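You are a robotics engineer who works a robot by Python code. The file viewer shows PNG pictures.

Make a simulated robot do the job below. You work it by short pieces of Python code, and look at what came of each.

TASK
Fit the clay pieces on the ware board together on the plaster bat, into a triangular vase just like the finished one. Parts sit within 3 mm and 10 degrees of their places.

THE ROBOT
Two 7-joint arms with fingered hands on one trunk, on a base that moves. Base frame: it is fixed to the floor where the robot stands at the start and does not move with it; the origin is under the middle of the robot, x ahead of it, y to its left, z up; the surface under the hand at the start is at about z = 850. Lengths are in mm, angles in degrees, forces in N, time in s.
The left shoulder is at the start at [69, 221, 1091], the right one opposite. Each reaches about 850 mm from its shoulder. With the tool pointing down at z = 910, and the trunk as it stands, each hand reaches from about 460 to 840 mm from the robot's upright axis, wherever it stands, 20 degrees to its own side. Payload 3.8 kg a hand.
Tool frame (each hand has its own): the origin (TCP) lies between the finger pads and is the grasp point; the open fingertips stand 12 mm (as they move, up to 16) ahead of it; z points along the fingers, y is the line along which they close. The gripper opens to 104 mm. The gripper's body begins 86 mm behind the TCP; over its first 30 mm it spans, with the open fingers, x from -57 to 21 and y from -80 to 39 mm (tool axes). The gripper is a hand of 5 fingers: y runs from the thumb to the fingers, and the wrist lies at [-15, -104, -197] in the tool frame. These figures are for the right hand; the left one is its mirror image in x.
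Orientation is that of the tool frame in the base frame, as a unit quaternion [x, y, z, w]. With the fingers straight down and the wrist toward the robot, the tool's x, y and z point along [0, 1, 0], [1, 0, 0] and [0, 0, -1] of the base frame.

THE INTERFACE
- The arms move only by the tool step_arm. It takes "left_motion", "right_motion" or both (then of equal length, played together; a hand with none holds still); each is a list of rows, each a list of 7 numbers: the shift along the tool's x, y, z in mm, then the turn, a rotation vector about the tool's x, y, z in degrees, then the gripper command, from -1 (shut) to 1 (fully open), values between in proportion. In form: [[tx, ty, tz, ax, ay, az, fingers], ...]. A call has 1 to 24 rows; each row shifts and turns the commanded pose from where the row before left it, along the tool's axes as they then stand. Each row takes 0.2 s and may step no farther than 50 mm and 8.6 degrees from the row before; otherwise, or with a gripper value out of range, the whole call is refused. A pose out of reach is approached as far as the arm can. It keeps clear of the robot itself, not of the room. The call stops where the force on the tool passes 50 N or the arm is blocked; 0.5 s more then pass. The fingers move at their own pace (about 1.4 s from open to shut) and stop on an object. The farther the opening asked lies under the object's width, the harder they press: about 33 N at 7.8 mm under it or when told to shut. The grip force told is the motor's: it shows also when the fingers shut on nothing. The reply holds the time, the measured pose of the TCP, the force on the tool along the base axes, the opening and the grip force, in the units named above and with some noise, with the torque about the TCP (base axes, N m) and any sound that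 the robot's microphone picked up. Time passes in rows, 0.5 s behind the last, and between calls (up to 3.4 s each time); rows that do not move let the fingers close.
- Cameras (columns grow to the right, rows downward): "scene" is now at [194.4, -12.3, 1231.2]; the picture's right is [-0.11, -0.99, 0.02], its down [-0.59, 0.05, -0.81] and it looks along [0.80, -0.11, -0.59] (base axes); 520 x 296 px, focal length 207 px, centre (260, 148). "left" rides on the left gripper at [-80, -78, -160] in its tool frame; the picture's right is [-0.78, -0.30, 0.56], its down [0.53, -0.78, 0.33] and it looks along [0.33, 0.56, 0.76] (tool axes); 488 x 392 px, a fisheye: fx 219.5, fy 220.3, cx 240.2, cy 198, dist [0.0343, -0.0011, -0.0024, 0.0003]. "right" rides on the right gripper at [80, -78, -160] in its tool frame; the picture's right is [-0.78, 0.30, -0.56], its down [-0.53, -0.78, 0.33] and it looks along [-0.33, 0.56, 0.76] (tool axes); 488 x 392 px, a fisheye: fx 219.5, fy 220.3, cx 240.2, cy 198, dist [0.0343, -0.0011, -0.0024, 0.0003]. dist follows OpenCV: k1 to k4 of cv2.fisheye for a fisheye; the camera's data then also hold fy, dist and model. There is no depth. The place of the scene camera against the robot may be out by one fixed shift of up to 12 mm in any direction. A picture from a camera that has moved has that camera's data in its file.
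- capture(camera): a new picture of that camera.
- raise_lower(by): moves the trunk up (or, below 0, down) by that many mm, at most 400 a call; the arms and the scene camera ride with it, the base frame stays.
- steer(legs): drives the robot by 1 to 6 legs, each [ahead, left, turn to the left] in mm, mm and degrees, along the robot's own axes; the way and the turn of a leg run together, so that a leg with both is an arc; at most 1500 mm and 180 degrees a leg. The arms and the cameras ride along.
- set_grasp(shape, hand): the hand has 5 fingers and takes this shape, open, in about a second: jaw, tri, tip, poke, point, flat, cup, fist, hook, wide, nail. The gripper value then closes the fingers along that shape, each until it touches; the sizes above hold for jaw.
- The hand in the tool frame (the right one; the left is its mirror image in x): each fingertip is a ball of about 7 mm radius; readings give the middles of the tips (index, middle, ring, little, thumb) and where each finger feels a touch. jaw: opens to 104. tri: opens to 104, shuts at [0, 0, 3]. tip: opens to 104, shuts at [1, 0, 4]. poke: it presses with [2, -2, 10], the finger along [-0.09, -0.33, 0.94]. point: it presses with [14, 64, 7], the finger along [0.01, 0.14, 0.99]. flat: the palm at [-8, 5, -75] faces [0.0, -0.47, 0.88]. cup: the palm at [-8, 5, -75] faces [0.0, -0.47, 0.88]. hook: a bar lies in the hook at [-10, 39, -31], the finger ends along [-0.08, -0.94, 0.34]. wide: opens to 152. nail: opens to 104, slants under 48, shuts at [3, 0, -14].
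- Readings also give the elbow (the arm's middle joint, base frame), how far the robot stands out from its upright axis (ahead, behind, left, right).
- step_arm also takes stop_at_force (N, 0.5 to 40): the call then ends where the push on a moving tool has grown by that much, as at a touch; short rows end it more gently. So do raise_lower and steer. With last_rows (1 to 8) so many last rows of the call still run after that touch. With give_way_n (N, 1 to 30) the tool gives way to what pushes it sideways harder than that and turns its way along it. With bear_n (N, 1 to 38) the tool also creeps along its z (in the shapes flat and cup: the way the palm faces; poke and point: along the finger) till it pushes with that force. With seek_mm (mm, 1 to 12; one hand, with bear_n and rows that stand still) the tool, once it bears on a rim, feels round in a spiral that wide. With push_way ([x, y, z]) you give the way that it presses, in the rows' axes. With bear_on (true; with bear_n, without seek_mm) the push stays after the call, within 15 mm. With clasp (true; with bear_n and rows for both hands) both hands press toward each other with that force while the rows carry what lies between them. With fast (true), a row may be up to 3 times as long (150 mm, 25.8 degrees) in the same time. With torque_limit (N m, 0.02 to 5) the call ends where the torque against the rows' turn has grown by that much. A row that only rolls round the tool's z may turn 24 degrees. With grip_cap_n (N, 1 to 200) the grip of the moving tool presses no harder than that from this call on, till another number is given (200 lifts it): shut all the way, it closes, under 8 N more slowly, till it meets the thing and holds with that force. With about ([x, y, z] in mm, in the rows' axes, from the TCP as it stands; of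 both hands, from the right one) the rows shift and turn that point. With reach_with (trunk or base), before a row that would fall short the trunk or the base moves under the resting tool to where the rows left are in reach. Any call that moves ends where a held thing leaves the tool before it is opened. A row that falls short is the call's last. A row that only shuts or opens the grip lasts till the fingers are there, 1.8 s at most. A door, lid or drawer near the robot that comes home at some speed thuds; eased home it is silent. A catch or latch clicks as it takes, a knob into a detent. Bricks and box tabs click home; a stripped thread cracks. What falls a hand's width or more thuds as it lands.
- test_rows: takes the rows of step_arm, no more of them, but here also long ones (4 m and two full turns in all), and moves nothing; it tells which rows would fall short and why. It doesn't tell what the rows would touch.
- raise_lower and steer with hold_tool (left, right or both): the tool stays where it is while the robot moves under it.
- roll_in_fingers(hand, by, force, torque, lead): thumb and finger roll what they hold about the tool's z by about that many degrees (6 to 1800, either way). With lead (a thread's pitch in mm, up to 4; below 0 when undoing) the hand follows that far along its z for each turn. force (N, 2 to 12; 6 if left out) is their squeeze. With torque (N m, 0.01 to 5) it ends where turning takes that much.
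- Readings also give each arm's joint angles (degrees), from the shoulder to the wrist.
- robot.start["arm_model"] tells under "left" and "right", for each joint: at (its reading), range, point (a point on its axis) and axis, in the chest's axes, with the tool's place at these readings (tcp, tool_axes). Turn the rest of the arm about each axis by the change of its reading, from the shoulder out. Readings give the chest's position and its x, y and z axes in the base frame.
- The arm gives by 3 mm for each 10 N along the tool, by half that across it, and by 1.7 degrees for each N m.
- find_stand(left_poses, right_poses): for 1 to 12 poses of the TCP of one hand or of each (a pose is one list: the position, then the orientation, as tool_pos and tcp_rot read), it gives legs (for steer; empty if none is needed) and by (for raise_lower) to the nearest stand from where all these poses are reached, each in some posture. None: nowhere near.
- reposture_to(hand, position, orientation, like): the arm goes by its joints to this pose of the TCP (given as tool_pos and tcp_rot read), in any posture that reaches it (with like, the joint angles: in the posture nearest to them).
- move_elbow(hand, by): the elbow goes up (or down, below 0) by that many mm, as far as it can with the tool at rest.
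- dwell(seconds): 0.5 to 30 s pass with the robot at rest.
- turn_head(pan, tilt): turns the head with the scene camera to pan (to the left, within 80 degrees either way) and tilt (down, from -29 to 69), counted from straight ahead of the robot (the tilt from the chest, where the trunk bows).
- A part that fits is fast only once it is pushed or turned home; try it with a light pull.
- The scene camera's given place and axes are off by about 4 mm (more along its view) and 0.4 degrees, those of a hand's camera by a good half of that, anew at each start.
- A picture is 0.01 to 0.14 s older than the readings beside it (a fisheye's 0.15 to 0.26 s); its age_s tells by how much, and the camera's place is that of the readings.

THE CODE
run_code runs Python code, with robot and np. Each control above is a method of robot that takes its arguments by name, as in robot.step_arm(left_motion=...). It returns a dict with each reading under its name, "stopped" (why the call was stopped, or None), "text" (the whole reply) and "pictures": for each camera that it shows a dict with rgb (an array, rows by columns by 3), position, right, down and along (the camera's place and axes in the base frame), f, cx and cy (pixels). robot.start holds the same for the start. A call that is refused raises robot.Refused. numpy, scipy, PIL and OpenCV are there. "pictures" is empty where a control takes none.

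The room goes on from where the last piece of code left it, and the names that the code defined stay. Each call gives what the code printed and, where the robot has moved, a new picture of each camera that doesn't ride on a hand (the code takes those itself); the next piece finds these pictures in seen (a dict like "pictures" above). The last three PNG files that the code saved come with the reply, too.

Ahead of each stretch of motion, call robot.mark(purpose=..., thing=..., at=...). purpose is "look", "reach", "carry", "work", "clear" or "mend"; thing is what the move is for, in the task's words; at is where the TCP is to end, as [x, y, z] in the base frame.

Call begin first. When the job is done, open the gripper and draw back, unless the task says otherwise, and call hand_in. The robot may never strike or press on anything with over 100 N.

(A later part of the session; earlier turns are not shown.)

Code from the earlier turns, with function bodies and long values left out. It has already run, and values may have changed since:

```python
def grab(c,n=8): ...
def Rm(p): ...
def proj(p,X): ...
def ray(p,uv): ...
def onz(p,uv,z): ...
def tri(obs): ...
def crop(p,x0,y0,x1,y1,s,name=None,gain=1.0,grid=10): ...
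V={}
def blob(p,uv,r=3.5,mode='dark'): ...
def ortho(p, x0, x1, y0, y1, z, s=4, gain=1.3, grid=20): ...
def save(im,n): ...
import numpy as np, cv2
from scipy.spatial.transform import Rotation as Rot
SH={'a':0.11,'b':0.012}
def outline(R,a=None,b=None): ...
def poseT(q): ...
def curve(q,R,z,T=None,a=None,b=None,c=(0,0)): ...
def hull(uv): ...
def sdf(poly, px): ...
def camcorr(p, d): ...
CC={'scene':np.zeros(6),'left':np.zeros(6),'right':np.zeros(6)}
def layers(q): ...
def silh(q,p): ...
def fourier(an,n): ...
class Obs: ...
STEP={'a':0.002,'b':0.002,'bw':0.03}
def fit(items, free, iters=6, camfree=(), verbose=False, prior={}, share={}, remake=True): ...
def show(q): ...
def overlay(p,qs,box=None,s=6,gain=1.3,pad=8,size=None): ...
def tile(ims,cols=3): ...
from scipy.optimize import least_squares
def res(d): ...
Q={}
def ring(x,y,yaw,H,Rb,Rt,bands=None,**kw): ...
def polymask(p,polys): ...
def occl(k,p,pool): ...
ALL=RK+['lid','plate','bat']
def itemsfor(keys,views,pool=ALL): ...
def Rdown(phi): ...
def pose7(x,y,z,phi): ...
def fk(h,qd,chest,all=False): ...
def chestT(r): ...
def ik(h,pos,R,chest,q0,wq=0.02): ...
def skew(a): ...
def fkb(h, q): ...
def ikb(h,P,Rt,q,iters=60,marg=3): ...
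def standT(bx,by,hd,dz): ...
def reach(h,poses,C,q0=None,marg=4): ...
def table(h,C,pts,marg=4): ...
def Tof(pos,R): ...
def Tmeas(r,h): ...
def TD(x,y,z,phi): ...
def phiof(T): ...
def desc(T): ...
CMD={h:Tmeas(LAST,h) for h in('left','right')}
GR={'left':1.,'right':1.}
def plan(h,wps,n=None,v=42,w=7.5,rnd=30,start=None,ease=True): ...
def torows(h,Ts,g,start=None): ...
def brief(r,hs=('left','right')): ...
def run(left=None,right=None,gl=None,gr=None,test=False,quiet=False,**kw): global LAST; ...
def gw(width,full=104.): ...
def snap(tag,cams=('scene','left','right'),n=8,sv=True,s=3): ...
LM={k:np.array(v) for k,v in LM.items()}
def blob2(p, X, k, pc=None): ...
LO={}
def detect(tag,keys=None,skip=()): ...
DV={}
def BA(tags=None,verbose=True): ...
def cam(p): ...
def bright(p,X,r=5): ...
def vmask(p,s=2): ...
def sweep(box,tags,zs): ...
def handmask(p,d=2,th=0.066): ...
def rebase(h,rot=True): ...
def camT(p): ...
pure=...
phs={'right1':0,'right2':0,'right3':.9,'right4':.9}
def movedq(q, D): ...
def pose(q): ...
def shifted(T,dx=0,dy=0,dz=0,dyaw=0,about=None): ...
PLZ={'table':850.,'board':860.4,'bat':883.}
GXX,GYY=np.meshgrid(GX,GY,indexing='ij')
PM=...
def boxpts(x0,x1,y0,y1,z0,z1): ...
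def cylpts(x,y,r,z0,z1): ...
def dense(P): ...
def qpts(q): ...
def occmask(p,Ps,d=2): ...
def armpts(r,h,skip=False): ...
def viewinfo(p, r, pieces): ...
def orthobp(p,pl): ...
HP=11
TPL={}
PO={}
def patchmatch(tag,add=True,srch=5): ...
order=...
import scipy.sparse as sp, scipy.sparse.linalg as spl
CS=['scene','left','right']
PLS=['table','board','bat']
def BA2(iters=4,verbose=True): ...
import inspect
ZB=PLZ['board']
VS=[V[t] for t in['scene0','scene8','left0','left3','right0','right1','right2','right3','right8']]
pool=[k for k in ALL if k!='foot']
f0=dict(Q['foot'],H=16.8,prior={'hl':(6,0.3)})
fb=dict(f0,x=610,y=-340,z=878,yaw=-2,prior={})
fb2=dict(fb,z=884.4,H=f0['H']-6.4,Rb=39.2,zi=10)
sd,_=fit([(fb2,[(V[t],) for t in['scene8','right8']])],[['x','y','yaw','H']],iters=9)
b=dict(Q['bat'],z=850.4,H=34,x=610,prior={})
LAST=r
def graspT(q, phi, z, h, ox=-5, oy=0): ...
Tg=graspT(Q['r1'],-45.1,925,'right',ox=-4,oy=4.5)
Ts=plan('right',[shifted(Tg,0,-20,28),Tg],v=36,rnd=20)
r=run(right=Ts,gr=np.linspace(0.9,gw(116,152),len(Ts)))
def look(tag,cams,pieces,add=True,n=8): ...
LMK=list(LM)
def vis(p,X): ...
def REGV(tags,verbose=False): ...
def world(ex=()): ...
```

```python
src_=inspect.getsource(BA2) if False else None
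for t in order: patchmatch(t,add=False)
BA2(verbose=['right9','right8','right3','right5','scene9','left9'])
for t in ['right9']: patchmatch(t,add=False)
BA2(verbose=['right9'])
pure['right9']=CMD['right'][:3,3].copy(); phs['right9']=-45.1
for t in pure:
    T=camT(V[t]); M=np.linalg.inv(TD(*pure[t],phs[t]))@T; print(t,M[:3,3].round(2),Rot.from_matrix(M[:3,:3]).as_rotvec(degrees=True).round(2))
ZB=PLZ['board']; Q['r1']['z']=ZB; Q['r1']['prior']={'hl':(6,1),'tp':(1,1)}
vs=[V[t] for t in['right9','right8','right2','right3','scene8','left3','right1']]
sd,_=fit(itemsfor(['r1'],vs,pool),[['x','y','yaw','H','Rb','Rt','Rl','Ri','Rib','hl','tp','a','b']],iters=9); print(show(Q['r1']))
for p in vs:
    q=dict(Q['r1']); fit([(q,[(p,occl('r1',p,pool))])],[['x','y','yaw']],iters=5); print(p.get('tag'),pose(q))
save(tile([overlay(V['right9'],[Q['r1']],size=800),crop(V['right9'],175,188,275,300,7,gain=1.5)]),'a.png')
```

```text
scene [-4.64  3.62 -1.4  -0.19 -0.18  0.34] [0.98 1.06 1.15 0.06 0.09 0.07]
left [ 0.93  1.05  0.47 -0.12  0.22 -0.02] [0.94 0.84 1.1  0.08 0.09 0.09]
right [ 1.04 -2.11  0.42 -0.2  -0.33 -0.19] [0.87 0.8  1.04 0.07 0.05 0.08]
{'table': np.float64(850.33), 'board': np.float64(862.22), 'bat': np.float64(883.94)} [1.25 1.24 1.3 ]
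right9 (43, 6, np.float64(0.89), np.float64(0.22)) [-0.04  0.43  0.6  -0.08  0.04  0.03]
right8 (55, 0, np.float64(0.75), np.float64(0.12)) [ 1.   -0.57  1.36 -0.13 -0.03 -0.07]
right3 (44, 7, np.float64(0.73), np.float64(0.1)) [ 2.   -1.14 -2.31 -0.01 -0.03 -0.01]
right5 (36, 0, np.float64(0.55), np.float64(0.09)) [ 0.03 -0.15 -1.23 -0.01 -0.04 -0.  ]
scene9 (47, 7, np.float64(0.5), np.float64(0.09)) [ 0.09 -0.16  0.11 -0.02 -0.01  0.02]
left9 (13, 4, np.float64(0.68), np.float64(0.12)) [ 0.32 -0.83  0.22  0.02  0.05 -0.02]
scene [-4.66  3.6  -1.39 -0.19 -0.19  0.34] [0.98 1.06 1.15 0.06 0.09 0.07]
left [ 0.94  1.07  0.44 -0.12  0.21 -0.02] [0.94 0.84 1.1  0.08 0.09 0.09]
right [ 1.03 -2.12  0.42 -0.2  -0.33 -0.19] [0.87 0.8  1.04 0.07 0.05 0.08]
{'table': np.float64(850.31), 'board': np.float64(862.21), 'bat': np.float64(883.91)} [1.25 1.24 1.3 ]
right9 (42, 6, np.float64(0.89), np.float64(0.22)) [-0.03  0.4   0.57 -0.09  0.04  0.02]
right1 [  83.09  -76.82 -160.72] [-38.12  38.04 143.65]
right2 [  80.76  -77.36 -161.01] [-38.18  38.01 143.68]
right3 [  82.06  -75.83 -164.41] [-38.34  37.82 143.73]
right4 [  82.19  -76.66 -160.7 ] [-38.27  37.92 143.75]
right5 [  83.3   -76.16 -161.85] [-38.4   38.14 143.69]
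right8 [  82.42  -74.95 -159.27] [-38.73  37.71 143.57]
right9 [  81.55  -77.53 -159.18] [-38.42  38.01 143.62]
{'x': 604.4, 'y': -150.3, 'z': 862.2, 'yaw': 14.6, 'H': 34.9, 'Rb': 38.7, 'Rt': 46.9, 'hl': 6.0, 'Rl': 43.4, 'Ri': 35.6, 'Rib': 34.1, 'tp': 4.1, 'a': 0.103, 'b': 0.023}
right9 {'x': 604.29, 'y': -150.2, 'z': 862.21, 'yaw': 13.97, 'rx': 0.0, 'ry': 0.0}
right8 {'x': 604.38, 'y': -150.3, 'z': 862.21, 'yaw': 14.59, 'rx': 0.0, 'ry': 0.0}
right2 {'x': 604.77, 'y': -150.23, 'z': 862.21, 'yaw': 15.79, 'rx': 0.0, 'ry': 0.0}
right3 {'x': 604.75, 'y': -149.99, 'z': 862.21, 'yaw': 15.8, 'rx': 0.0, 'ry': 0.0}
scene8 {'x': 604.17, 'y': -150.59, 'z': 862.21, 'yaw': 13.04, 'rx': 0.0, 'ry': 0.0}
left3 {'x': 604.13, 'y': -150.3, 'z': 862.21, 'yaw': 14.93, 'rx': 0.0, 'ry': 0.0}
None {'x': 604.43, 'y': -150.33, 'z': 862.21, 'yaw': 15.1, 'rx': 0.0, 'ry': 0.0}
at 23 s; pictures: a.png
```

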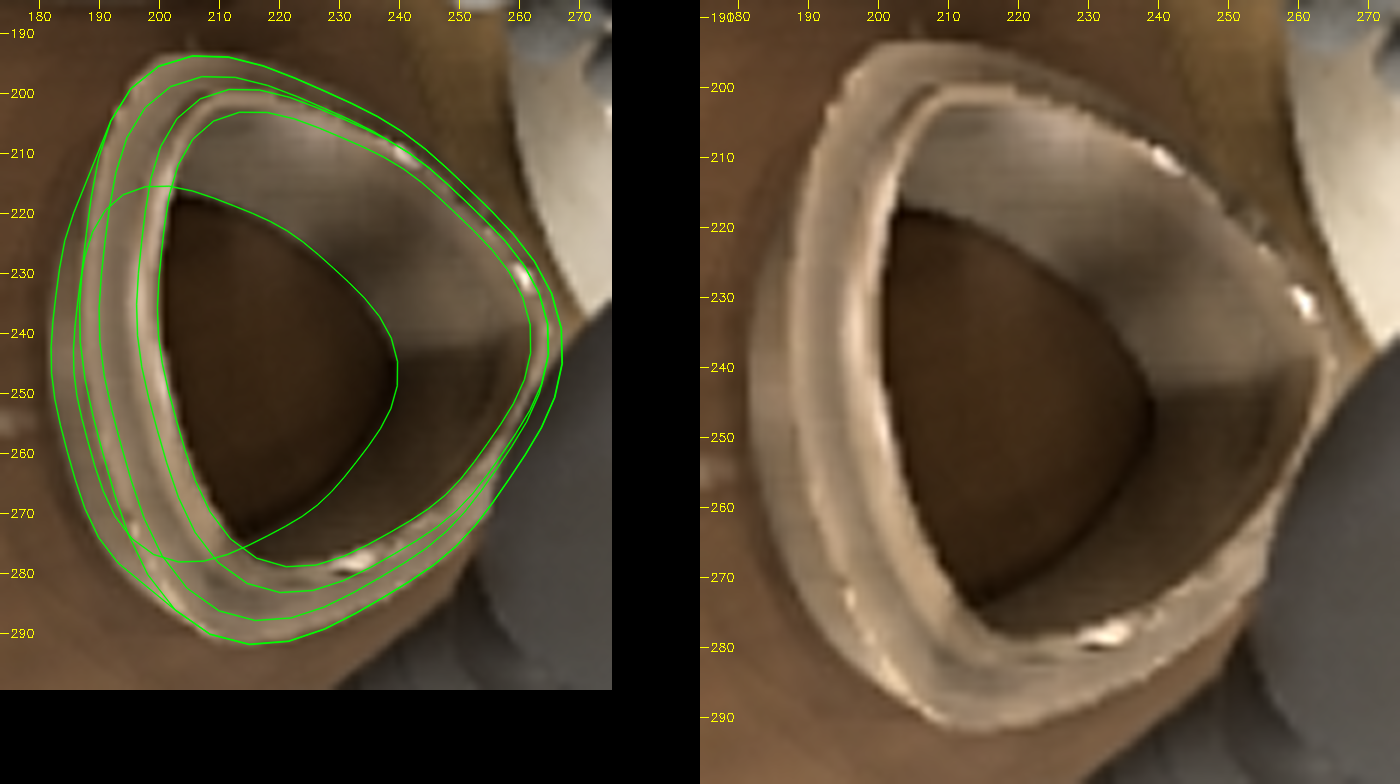

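```python
CMD['right'][:3,3]+=[-0.8,1.9,0.5]
Tg=graspT(Q['r1'],-45.4,890,'right',ox=-3,oy=4.5)
Ts=plan('right',[shifted(Tg,0,0,15),Tg],n=4,rnd=8)+[Tg]*2
r=run(right=Ts,gr=[gw(116,152),gw(112,152),gw(110,152),gw(108,152),-1,-1],grip_cap_n=12)
look('10',('right',),world())
crop(V['right10'],150,130,350,330,6,'a.png',1.3);
```

```text
t 25.8 stopped: None
  right [ 603.9 -144.2  890.5] phi -45.48 tilt [-0.02 -0.26] | meas-cmd [0.5 0.7 0.5] [-0.  -0.3 -0.1]
    F [-1.1, 0.7, 1.0] T [-0.03, -0.07, -0.02] w 91.9 ff 11.7 elbow [428.0, -390.0, 1150.4] q [114.6, 14.3, -104.3, 96.4, -108.8, 99.7, -54.5]
    tips [[5.9, 55.8, 3.0], [-11.2, 51.6, 3.9], [-27.1, 48.5, 0.5], [-42.8, 51.0, -16.4], [-0.3, -52.8, 3.4]]
   > right_touch: [[6.4, 47.0, -6.9], [-9.8, 44.4, 2.9], [-25.2, 43.2, -0.4], -, [-0.9, -46.6, -8.4]]
   > right joints allow a turn about the tool's z of: [260.0, -100.0]
   > chest position: [104.7, -122.8, 1101.6]
right10 43 6 dv [-1.23 -0.15  2.09 -0.09  0.17 -0.01] sd [0.17 0.13 0.07] px 0.38
at 26 s; pictures: scene, a.png
```

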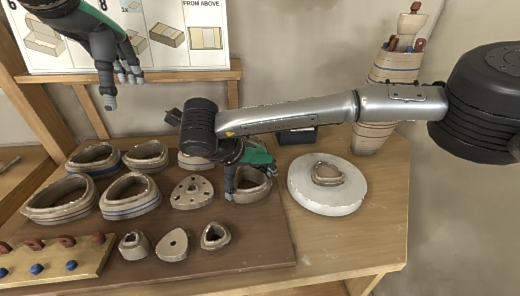

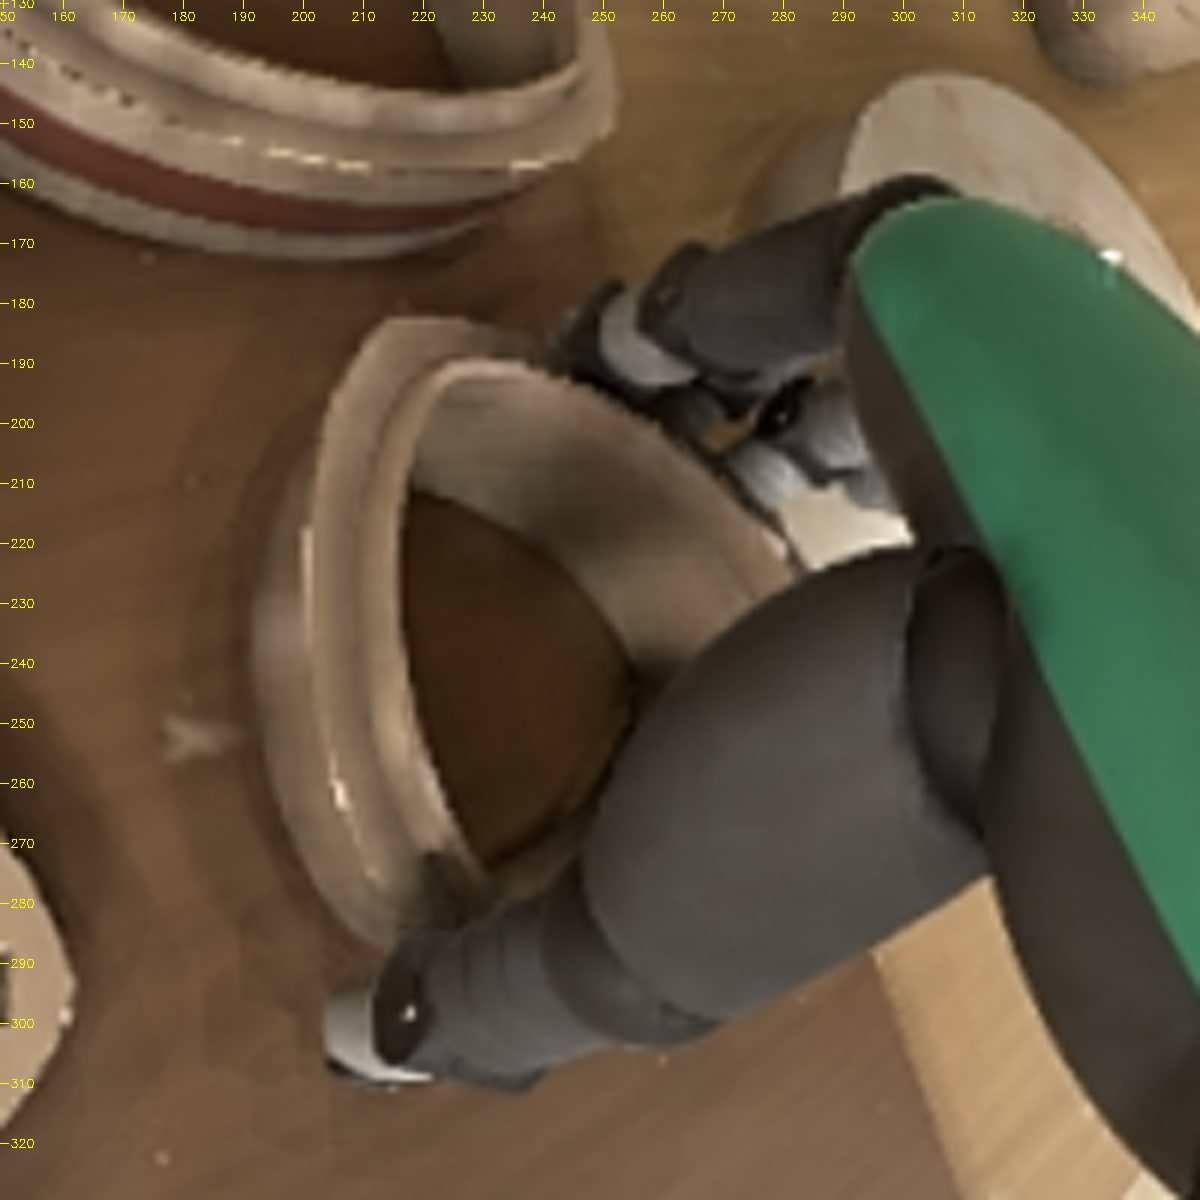

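```python
MNT={'right':Tof([82.0,-76.8,-160.7],Rot.from_rotvec([-38.32,37.97,143.68],degrees=True).as_matrix())}
def Tvis(p): return camT(p)@np.linalg.inv(MNT[p['name']])
def resid(t):
    p=V[t]; k1=[k for k in PO[t] if TPL[k]['tag']!=t]; X=np.array([np.r_[TPL[k]['X'][:2],PLZ[k[0]]] for k in k1]+[LM[k] for k in LO[t]]); uv=np.array([PO[t][k][0] for k in k1]+[LO[t][k] for k in LO[t]])
    e=proj(cam(p),X)-uv; im=crop(p,0,0,p['rgb'].shape[1],p['rgb'].shape[0],3,grid=0)
    for a,b_ in zip(uv,e): cv2.line(im,tuple(int(x) for x in a*3+1),tuple(int(x) for x in (a+b_*20)*3+1),(0,255,0),2); cv2.circle(im,tuple(int(x) for x in a*3+1),3,(255,0,0),-1)
    return im
p=V['right10']; save(resid('right10'),'b.png')
print('vis',desc(Tvis(p)),'cmd',desc(CMD['right']))
qg=dict(Q['r1'],prior={}); fit([(qg,[(p,)])],[['x','y','yaw']],iters=6); print(pose(qg))
STK=dict(x=610.4,y=-338.2,yaw=-1.7)
def carryT(h,q,Tnow,zb,yaw=None,xy=None):
    # tool pose that puts piece q (now at pose q with the tool at Tnow) level on the stack's axis with its bottom at zb
    yaw=STK['yaw'] if yaw is None else yaw; xy=(STK['x'],STK['y']) if xy is None else xy
    return poseT(dict(x=xy[0],y=xy[1],z=zb,yaw=yaw))@np.linalg.inv(poseT(q))@Tnow
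Th=carryT('right',qg,CMD['right'],912); print(desc(Th))
robot.mark(purpose='carry',thing='plain ring onto the foot',at=list(Th[:3,3]-[0,0,14]))
T0=CMD['right'].copy()
Ts=plan('right',[shifted(T0,0,-3,50),shifted(Th,0,25,14),shifted(Th,0,0,12),Th],v=34,rnd=20)+[Th]
run(right=Ts,test=True)
r=run(right=Ts)
def heldq(q,p0,h): return movedq(q,Tmeas(LAST,h)@np.linalg.inv(Tvis(p0)))
look('11',('right','scene'),world(['r1'])+[heldq(qg,p,'right')])
crop(V['right11'],110,130,350,350,5,'a.png',1.2);
```

```text
vis [ 603.11 -146.23  888.55] phi -45.56 tilt [-0.26 -0.19] cmd [ 603.36 -144.94  890.  ] phi -45.40 tilt [0. 0.]
{'x': 603.01, 'y': -149.55, 'z': 862.21, 'yaw': 15.14, 'rx': 0.0, 'ry': 0.0}
[ 612.06 -333.89  939.79] phi -62.24 tilt [0. 0.]
11 rows: every row is in reach
right fingertips at the last pose, as now bent (base frame): [[643.0, -381.0, 935.0], [626.0, -384.0, 935.0], [611.0, -390.0, 939.0], [597.0, -398.0, 955.0], [587.0, -287.0, 936.0]]
t 28.3 stopped: None
  right [ 610.  -334.6  939.5] phi -62.23 tilt [-0.14  0.08] | meas-cmd [-2.1 -0.7 -0.3] [-0.1  0.1  0. ]
    F [0.5, 0.1, -1.9] T [0.01, 0.01, -0.01] w 90.1 ff 12.2 elbow [366.6, -520.3, 1174.8] q [123.7, 42.0, -108.8, 106.8, -106.3, 102.7, -58.1]
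    tips [[6.3, 54.8, 5.0], [-11.2, 51.6, 3.9], [-28.1, 50.2, 1.1], [-42.8, 48.6, -13.8], [-0.1, -52.0, 3.4]]
   > right_touch: [[6.2, 48.3, -7.0], [-10.6, 46.3, 3.3], [-26.6, 44.8, 0.0], -, [-1.8, -45.7, -8.4]]
   > right joints allow a turn about the tool's z of: [250.0, -90.0]
   > chest position: [105.6, -125.5, 1101.8]
right11 22 0 dv [-1.43  0.24 -0.38 -0.02  0.14  0.02] sd [0.29 0.3  0.2 ] px 0.12
scene11 77 9 dv [-0.07 -0.2   0.06 -0.04 -0.01  0.01] sd [0.25 0.3  0.13] px 0.14
at 28 s; pictures: scene, b.png, a.png
```

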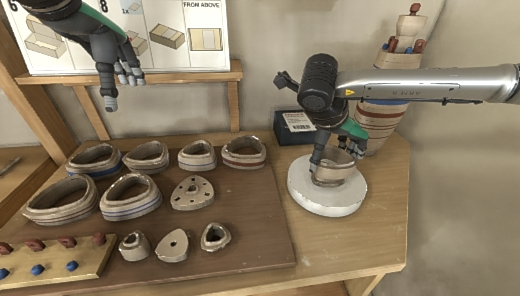

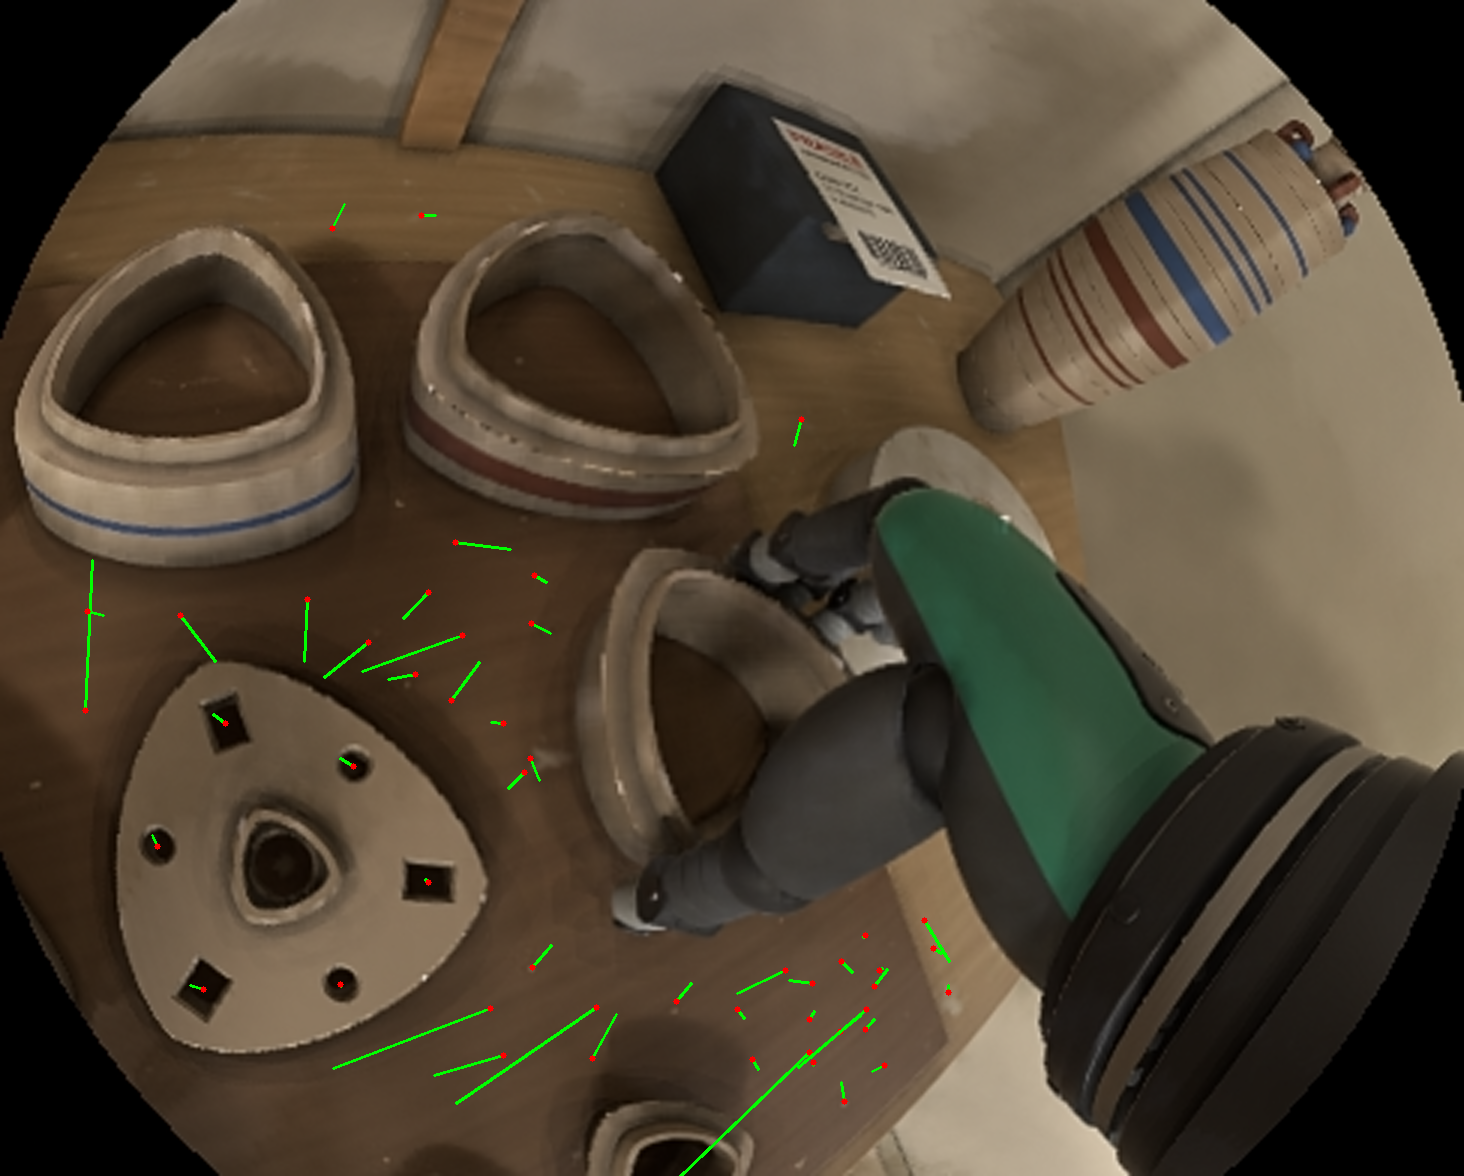

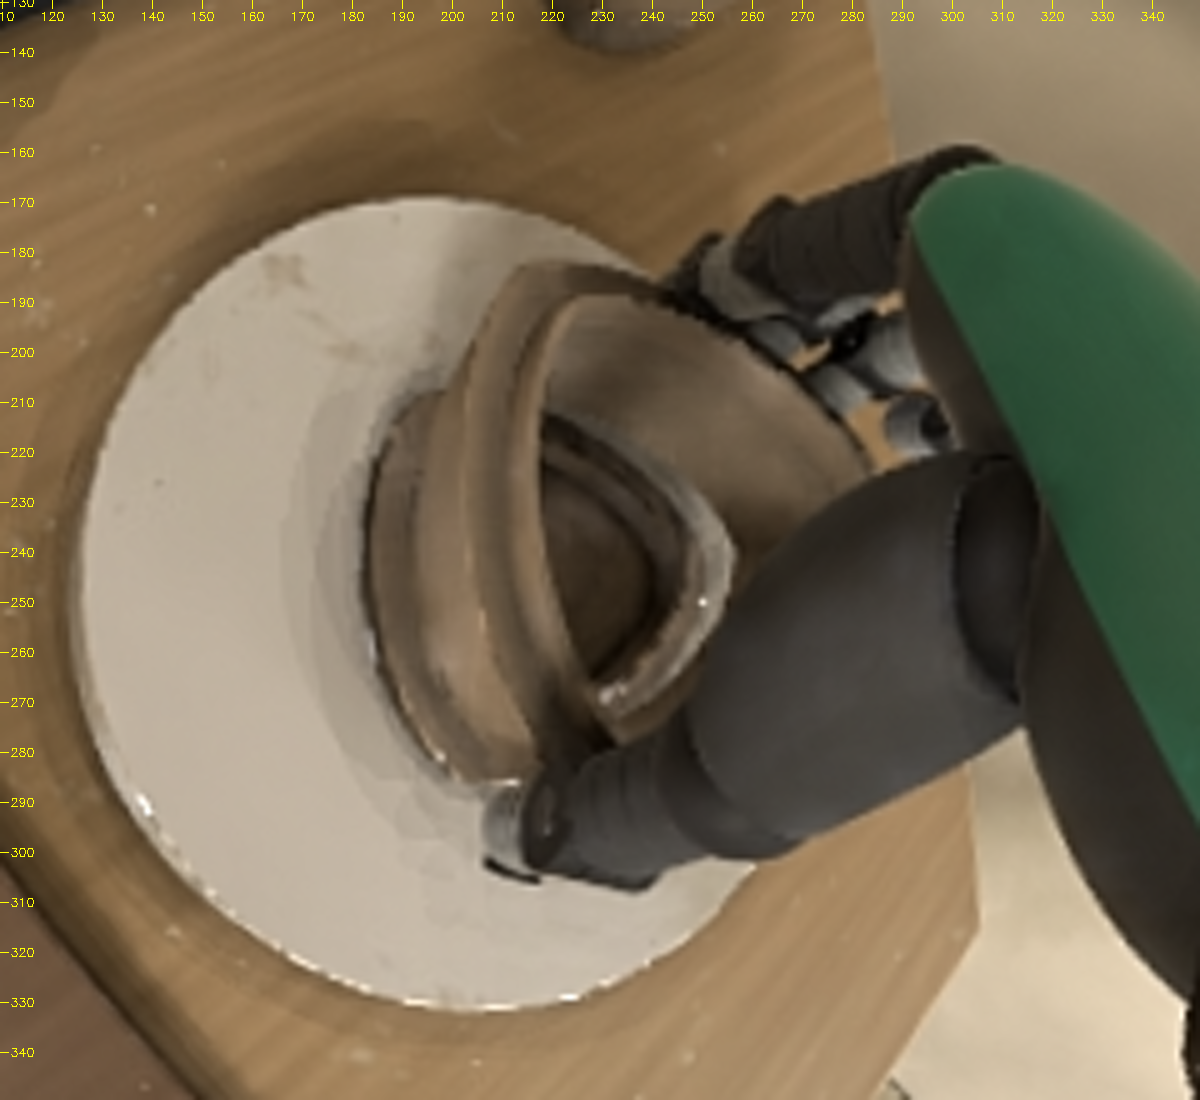

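```python
def graymask(p,th=0.045,d=1):
    im=cv2.GaussianBlur(p['rgb'],(0,0),0.5); R,G,B=im[...,0],im[...,1],im[...,2]; s=R+G+B+10
    m=((R-B)/s<th)|(G>R*1.1)|(((R-B)/s<0.08)&(s<130)); m&=~((B-R)/s>0.06)|(G>B)
    m=cv2.morphologyEx(m.astype(np.uint8),cv2.MORPH_OPEN,np.ones((2,2)))
    return (cv2.dilate(m,np.ones((2*d+1,2*d+1)))>0)&p['armmask']
def fitheld(q,views,z_sd=0.5,r_sd=2,iters=9,verbose=True):
    q=dict(q); q['prior']={'z':(q['z'],z_sd),'rx':(q.get('rx',0),r_sd),'ry':(q.get('ry',0),r_sd)}
    sd,O=fit([(q,[(p,) for p in views])],[['x','y','yaw','z','rx','ry']],iters=iters)
    if verbose: print([p['tag'] for p in views],pose(q),'sd',list(sd.values()))
    return q
p=V['right11']; s=V['scene11']; s['mask']=graymask(s)
qp=movedq(qg,camT(p)@np.linalg.inv(camT(V['right10']))); print('pred',pose(qp)); print('vis',desc(Tvis(p)),'cmd',desc(CMD['right']))
qa=fitheld(qp,[p]); qb=fitheld(qa,[s],0.1,0.1); qc=fitheld(qp,[p,s],1)
f=dict(Q['foot'],z=884,H=13.4,Rb=39,zi=11,prior={})
for t in ['scene9']: V[t]['mask']=graymask(V[t])
fit([(f,[(V['scene9'],),(V['right8'],),(p,[qc])])],[['x','y','yaw','H']],iters=9); print('foot',show(f))
f2=dict(f); fit([(f2,[(p,[qc])])],[['x','y']],iters=6); print('foot here',pose(f2))
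save(tile([overlay(p,[qc],(175,175,290,295),7,1.4),overlay(p,[f],(175,175,290,295),7,1.4),overlay(s,[qc],(300,135,365,195),12,1.1),vmask(s,12)[135*12:195*12,300*12:365*12]],2),'a.png')
```

```text
pred {'x': 609.56, 'y': -338.96, 'z': 910.88, 'yaw': -1.39, 'rx': 0.07, 'ry': 0.43}
vis [ 610.8  -335.83  937.22] phi -62.08 tilt [-0.24  0.32] cmd [ 612.06 -333.89  939.79] phi -62.24 tilt [0. 0.]
['right11'] {'x': 610.59, 'y': -339.98, 'z': 911.67, 'yaw': 0.31, 'rx': -0.53, 'ry': -1.35} sd [0.14, 0.28, 0.38, 0.3, 0.18, 0.27]
['scene11'] {'x': 610.62, 'y': -337.78, 'z': 911.67, 'yaw': 4.35, 'rx': -0.53, 'ry': -1.32} sd [0.3, 0.4, 1.16, 0.1, 0.1, 0.1]
['right11', 'scene11'] {'x': 610.63, 'y': -339.88, 'z': 911.81, 'yaw': 0.78, 'rx': -0.73, 'ry': -1.7} sd [0.13, 0.23, 0.35, 0.26, 0.15, 0.23]
foot {'x': 610.9, 'y': -337.8, 'z': 884.0, 'yaw': -1.1, 'H': 11.7, 'Rb': 39.0, 'Rt': 40.1, 'hl': 5.9, 'Rl': 31.7, 'Ri': 29.2, 'Rib': 28.0, 'tp': 1.0, 'zi': 11.0}
foot here {'x': 611.41, 'y': -338.14, 'z': 884.0, 'yaw': -1.08, 'rx': 0.0, 'ry': 0.0}
at 28 s; pictures: a.png
```

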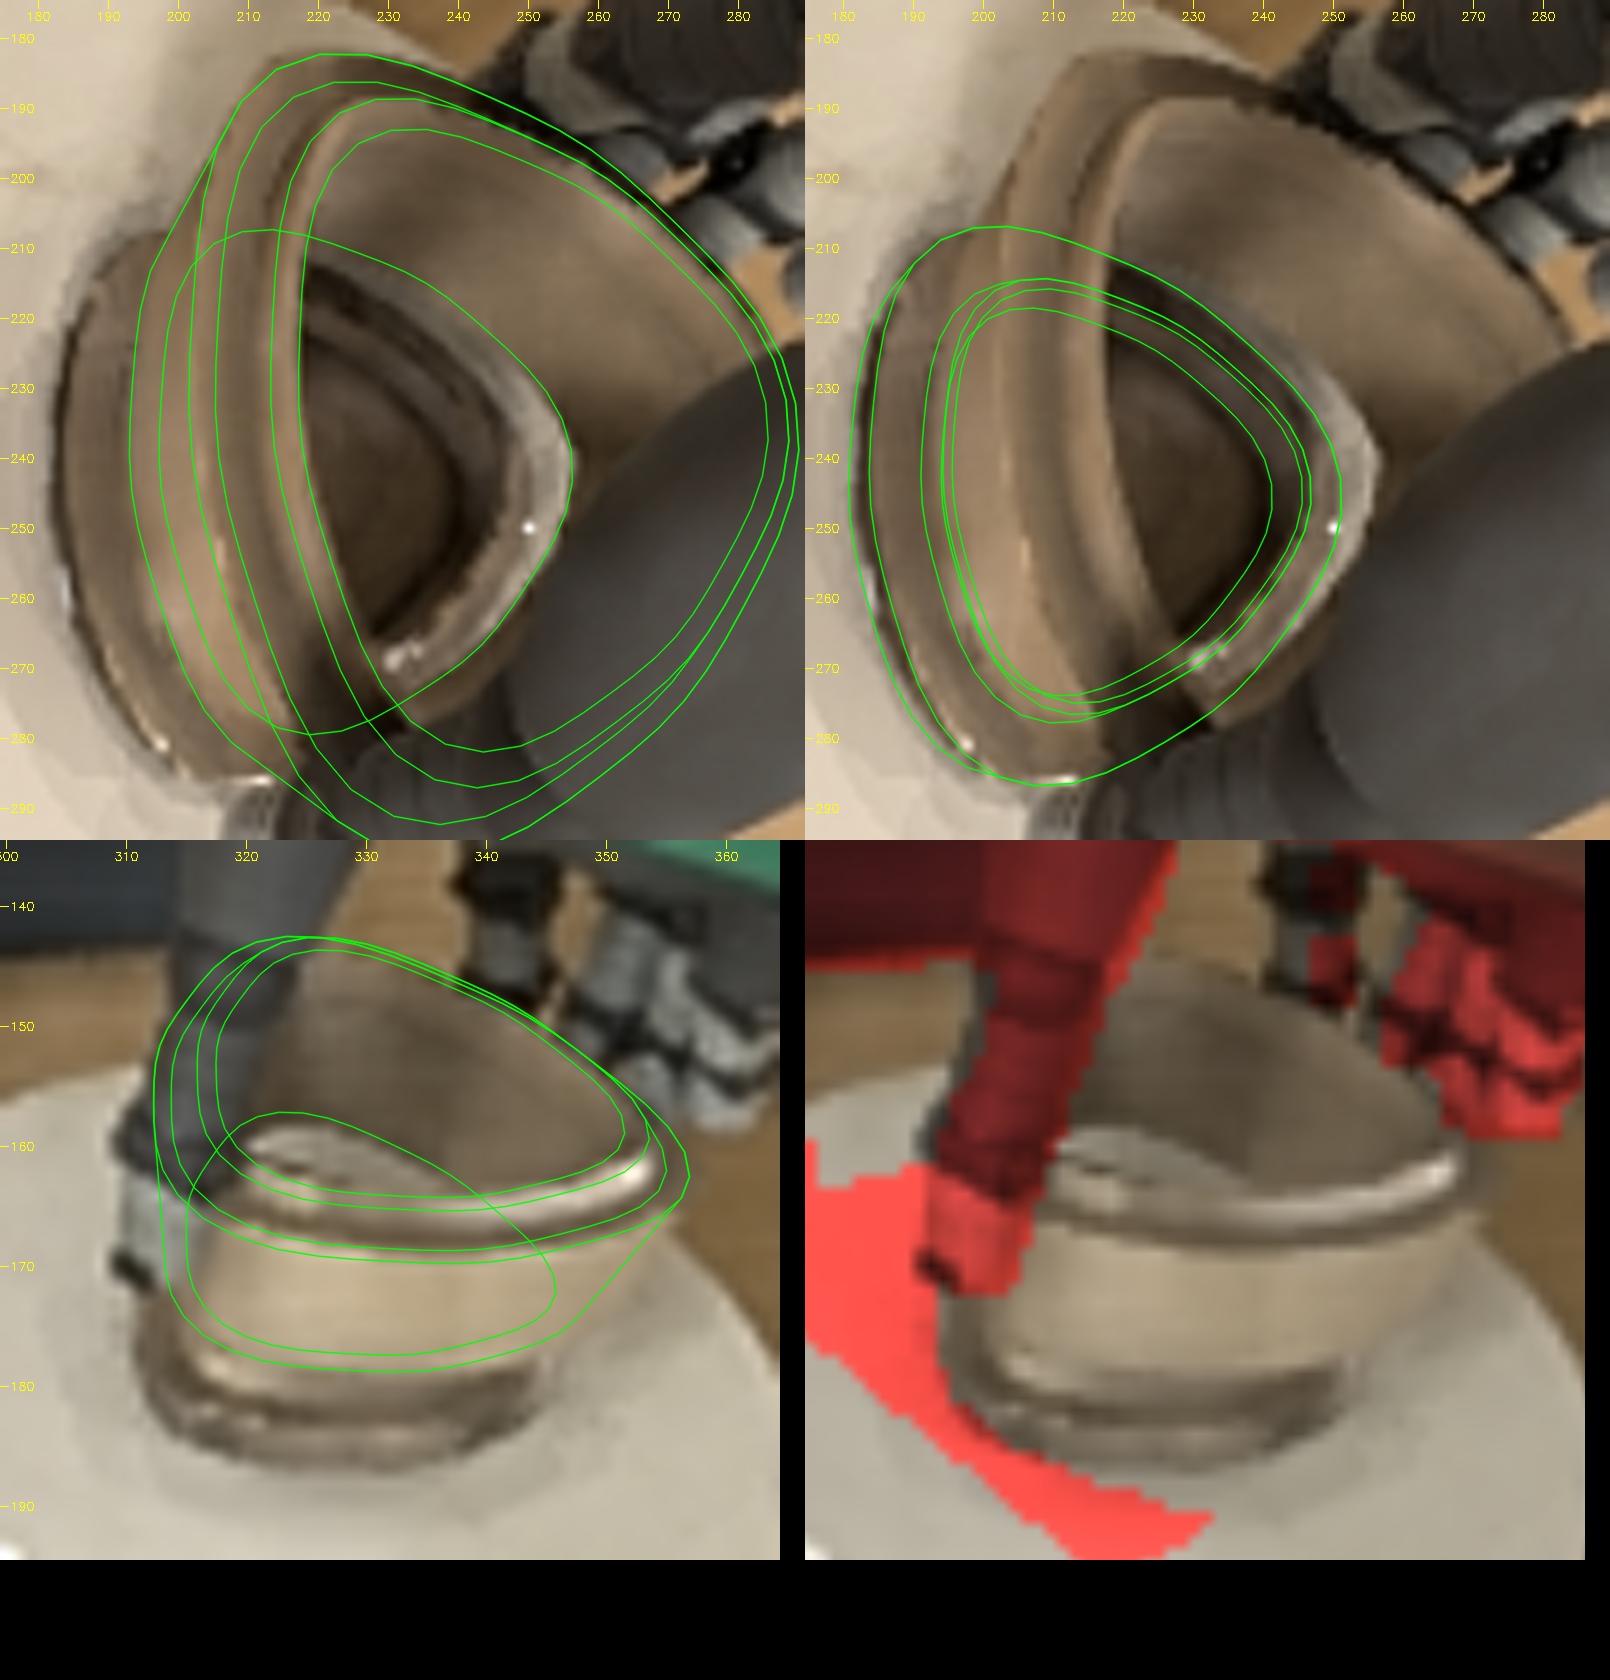

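```python
NS=60; TH=np.arange(NS)*2*np.pi/NS
SH.update(c=0.0,ko=0.5); STEP.update(c=0.002,ko=0.05)
def curve(q,R,z,T=None,a=None,b=None,c=(0,0),Ro=None):
    if T is None: T=poseT(q)
    if a==0: r=np.full(NS,R)
    else:
        g=lambda k: q.get(k,SH[k]); s=g('a')*np.cos(3*TH)+g('b')*np.cos(6*TH)+g('c')*np.cos(9*TH)
        r=R*(1+s)
        if Ro is not None:
            ds=-3*g('a')*np.sin(3*TH)-6*g('b')*np.sin(6*TH)-9*g('c')*np.sin(9*TH); e=np.sqrt(1+(ds/(1+s))**2); 
            r=r+g('ko')*(Ro-R)*(s-(e-e.mean()))
    return np.c_[r*np.cos(TH)+c[0],r*np.sin(TH)+c[1],np.full(NS,z)]@T[:3,:3].T+T[:3,3]
_layers_old=layers
def layers(q):
    if q['kind']!='ring': return _layers_old(q)
    T=poseT(q); C=lambda R,z,**kw: curve(q,R,z,T,**kw); Ls=[]; H=q['H']; Rt=q['Rt']; Rb=q['Rb']
    Ro=lambda z: Rb+(Rt-Rb)*z/H+q.get('bul',0)*4*(z/H)*(1-z/H)
    top=C(Rt,H)
    def above(z): return np.vstack([C(Ro(z),z),top]+([C(Ro(H/2),H/2)] if z<H/2-2 and q.get('bul',0)>0 else []))
    Ls.append(([above(0)],3))
    for (zc,w) in q.get('bands',[]):
        zc=zc*q.get('bs',1)+q['zb']; w=w*q.get('bw',1)
        Ls.append(([above(zc-w/2)],1)); Ls.append(([above(zc+w/2)],-1))
    Ls.append(([top],2)); hl=q['hl']; lt=C(q['Rl']-q.get('tp',0),H+hl,Ro=Rt)
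    Ls.append(([np.vstack([C(q['Rl'],H,Ro=Rt),lt])],3)); Ls.append(([lt],2))
    it=C(q['Ri'],H+hl,Ro=Rt); Ls.append(([it],3))
    if 'zi' in q: Ls.append(([it,C(q['Rib'],q['zi'],Ro=Rt)],1))
    else: Ls.append(([it,C(q['Rib'],0,Ro=Rb),C(q.get('Rm',Rb-10),q.get('zm',7),Ro=Ro(7))],2))
    return Ls
STEP['bs']=0.03
pl=dict(Q['plate'],z=ZB,x=602.5,y=-22.6,H=16.4,a=.1,b=.02,c=0.,Rl=12,Ri=8.6,hl=6,prior={})
sd,_=fit([(pl,[(V[t],) for t in['right10','right9','right3','right2','left3']])],[['x','y','yaw','H','Rb','Rt','rl','rb','hx','hy','rh','Ri','Rl','hl','a','b','c']],iters=12); print(show(pl),pl['c'])
r1=dict(Q['r1'],Rl=39.7,tp=1.5,Rm=31,zm=7.,Rib=34,ko=0.5,c=0.,Rb=39.5,prior={'hl':(6,1),'zm':(7,1),'Rib':(34,1.5),'tp':(1.5,1)})
vs=[V[t] for t in['right9','right8','right2','right3','scene8','left3','right1']]
sd,_=fit([(r1,[(p_,[Q['r4']] if 0 else []) for p_ in vs])],[['x','y','yaw','H','Rb','Rt','Rl','Ri','Rib','Rm','zm','hl','tp','a','b','c','ko']],iters=12); print(show(r1),r1['c'],r1['ko'])
save(tile([overlay(V['right10'],[pl],size=700),overlay(V['right9'],[r1],size=700),overlay(V['right8'],[r1],size=700),overlay(V['right3'],[r1],size=700)],2),'a.png')
```

```text
{'x': 603.1, 'y': -22.9, 'z': 862.2, 'yaw': 6.5, 'H': 16.3, 'Rb': 44.1, 'Rt': 44.6, 'hl': 6.6, 'Rl': 11.9, 'Ri': 9.7, 'Rib': 8.0, 'rl': 35.8, 'hx': 5.8, 'hy': 4.3, 'rb': 30.3, 'rh': 3.8, 'a': 0.101, 'b': 0.021, 'c': 0.0} 0.007009500152004204
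{'x': 604.5, 'y': -150.3, 'z': 862.2, 'yaw': 14.6, 'H': 34.9, 'Rb': 38.9, 'Rt': 46.9, 'hl': 6.0, 'Rl': 43.3, 'Ri': 35.7, 'Rib': 34.8, 'tp': 4.3, 'a': 0.103, 'b': 0.023, 'Rm': 32.8, 'zm': 6.9, 'ko': -0.0, 'c': 0.0} 0.007579141176302381 -0.011829120359047663
at 28 s; pictures: a.png
```

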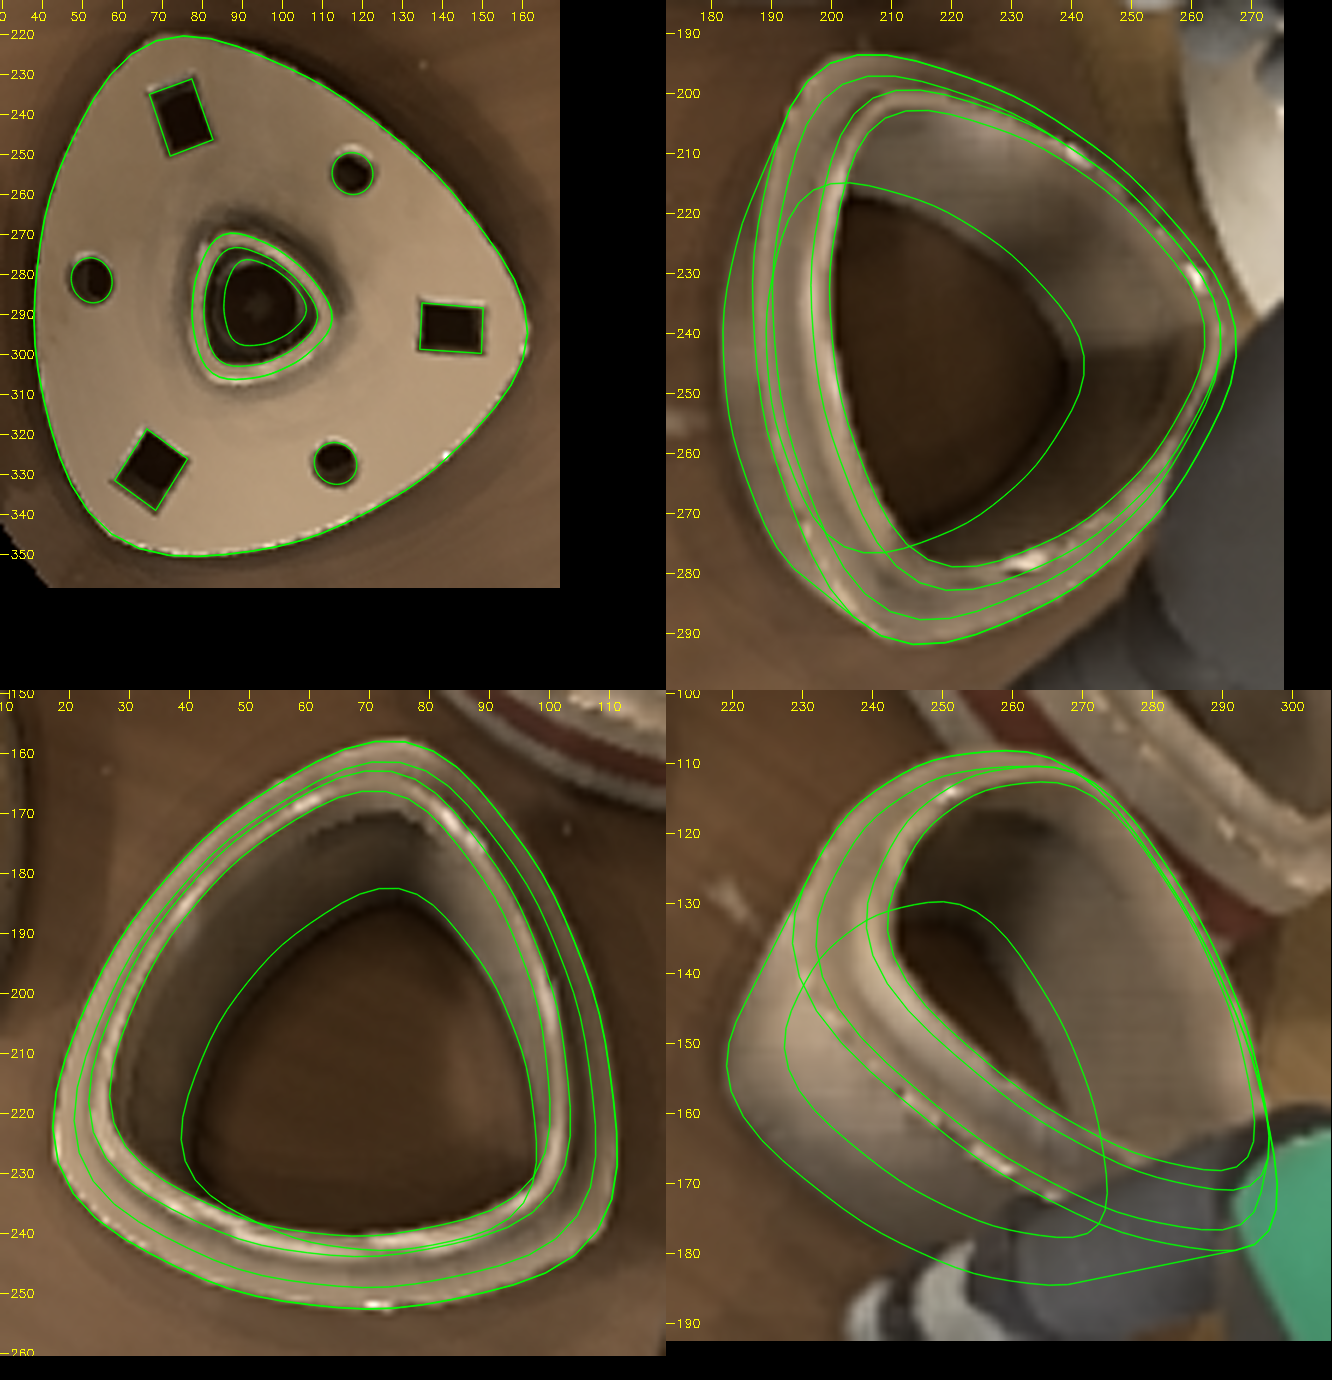

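```python
SH.update(a=.101,b=.021,c=.007,ko=0.)
for k in 'abc': pl.pop(k); r1.pop(k)
r1.pop('ko'); Q['plate']=pl; Q['r1']=r1
def ov2(p,q,box,s,gain=1.4,alpha=0.5):
    pc=cam(p); im=crop(p,*box,s,gain=gain); im2=im.copy()
    for ps,n in layers(q):
        h=None
        for P_ in ps:
            g=hull(proj(pc,P_)).astype(np.float32)
            if h is None: h=g
            else:
                a,x=cv2.intersectConvexConvex(h,g); h=x[:,0] if x is not None else h[:1]
        h=(h-np.array(box[:2])+0.5)*s-0.5; cv2.polylines(im2,[np.round(h*16).astype(np.int32)],True,(0,255,0),1,cv2.LINE_AA,4)
    return (im*(1-alpha)+im2*alpha).astype(np.uint8)
qh=dict(r1,**{k:qc[k] for k in['x','y','z','yaw','rx','ry']}); qh.update(Rl=40,tp=1.5,Rib=33,Rm=31,Rb=39.5,H=34.5,hl=6.5)
qh['prior']={'z':(911.3,0.6),'rx':(0,1.5),'ry':(0,1.5),'Rm':(31,1),'Rib':(33,1)}
sd,_=fit([(qh,[(p,),(s,)])],[['x','y','yaw','z','rx','ry','Rm','Rib','Rb','Ri']],iters=9); print(show(qh))
qa=fitheld(qh,[p]); qb=fitheld(qh,[s],.1,.1)
f=dict(Q['foot'],z=884,H=12.5,Rb=39,zi=10,Rib=28.5,prior={})
fit([(f,[(V['scene9'],),(V['right8'],),(p,[qh]),(s,[qh])])],[['x','y','yaw','H']],iters=9); print('foot',show(f))
save(tile([ov2(p,qh,(175,175,290,295),7),ov2(V['right8'],f,(185,215,265,295),10),ov2(s,qh,(300,135,365,195),12,1.1),ov2(V['scene9'],f,(300,145,365,195),12,1.1)],2),'a.png')
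```

```text
{'x': 609.7, 'y': -340.5, 'z': 911.7, 'yaw': -0.5, 'H': 34.5, 'Rb': 39.5, 'Rt': 46.9, 'hl': 6.5, 'Rl': 40.0, 'Ri': 36.2, 'Rib': 32.8, 'tp': 1.5, 'Rm': 31.3, 'zm': 6.9, 'rx': 0.7, 'ry': 1.2}
['right11'] {'x': 609.72, 'y': -340.54, 'z': 911.78, 'yaw': 0.2, 'rx': 0.82, 'ry': 1.07} sd [0.13, 0.28, 0.41, 0.3, 0.17, 0.25]
['scene11'] {'x': 609.73, 'y': -340.83, 'z': 911.75, 'yaw': -0.03, 'rx': 0.73, 'ry': 1.17} sd [0.22, 0.41, 1.06, 0.1, 0.1, 0.1]
foot {'x': 610.8, 'y': -337.6, 'z': 884.0, 'yaw': -0.6, 'H': 12.1, 'Rb': 39.0, 'Rt': 40.1, 'hl': 5.9, 'Rl': 31.7, 'Ri': 29.2, 'Rib': 28.5, 'tp': 1.0, 'zi': 10.0}
at 28 s; pictures: a.png
```

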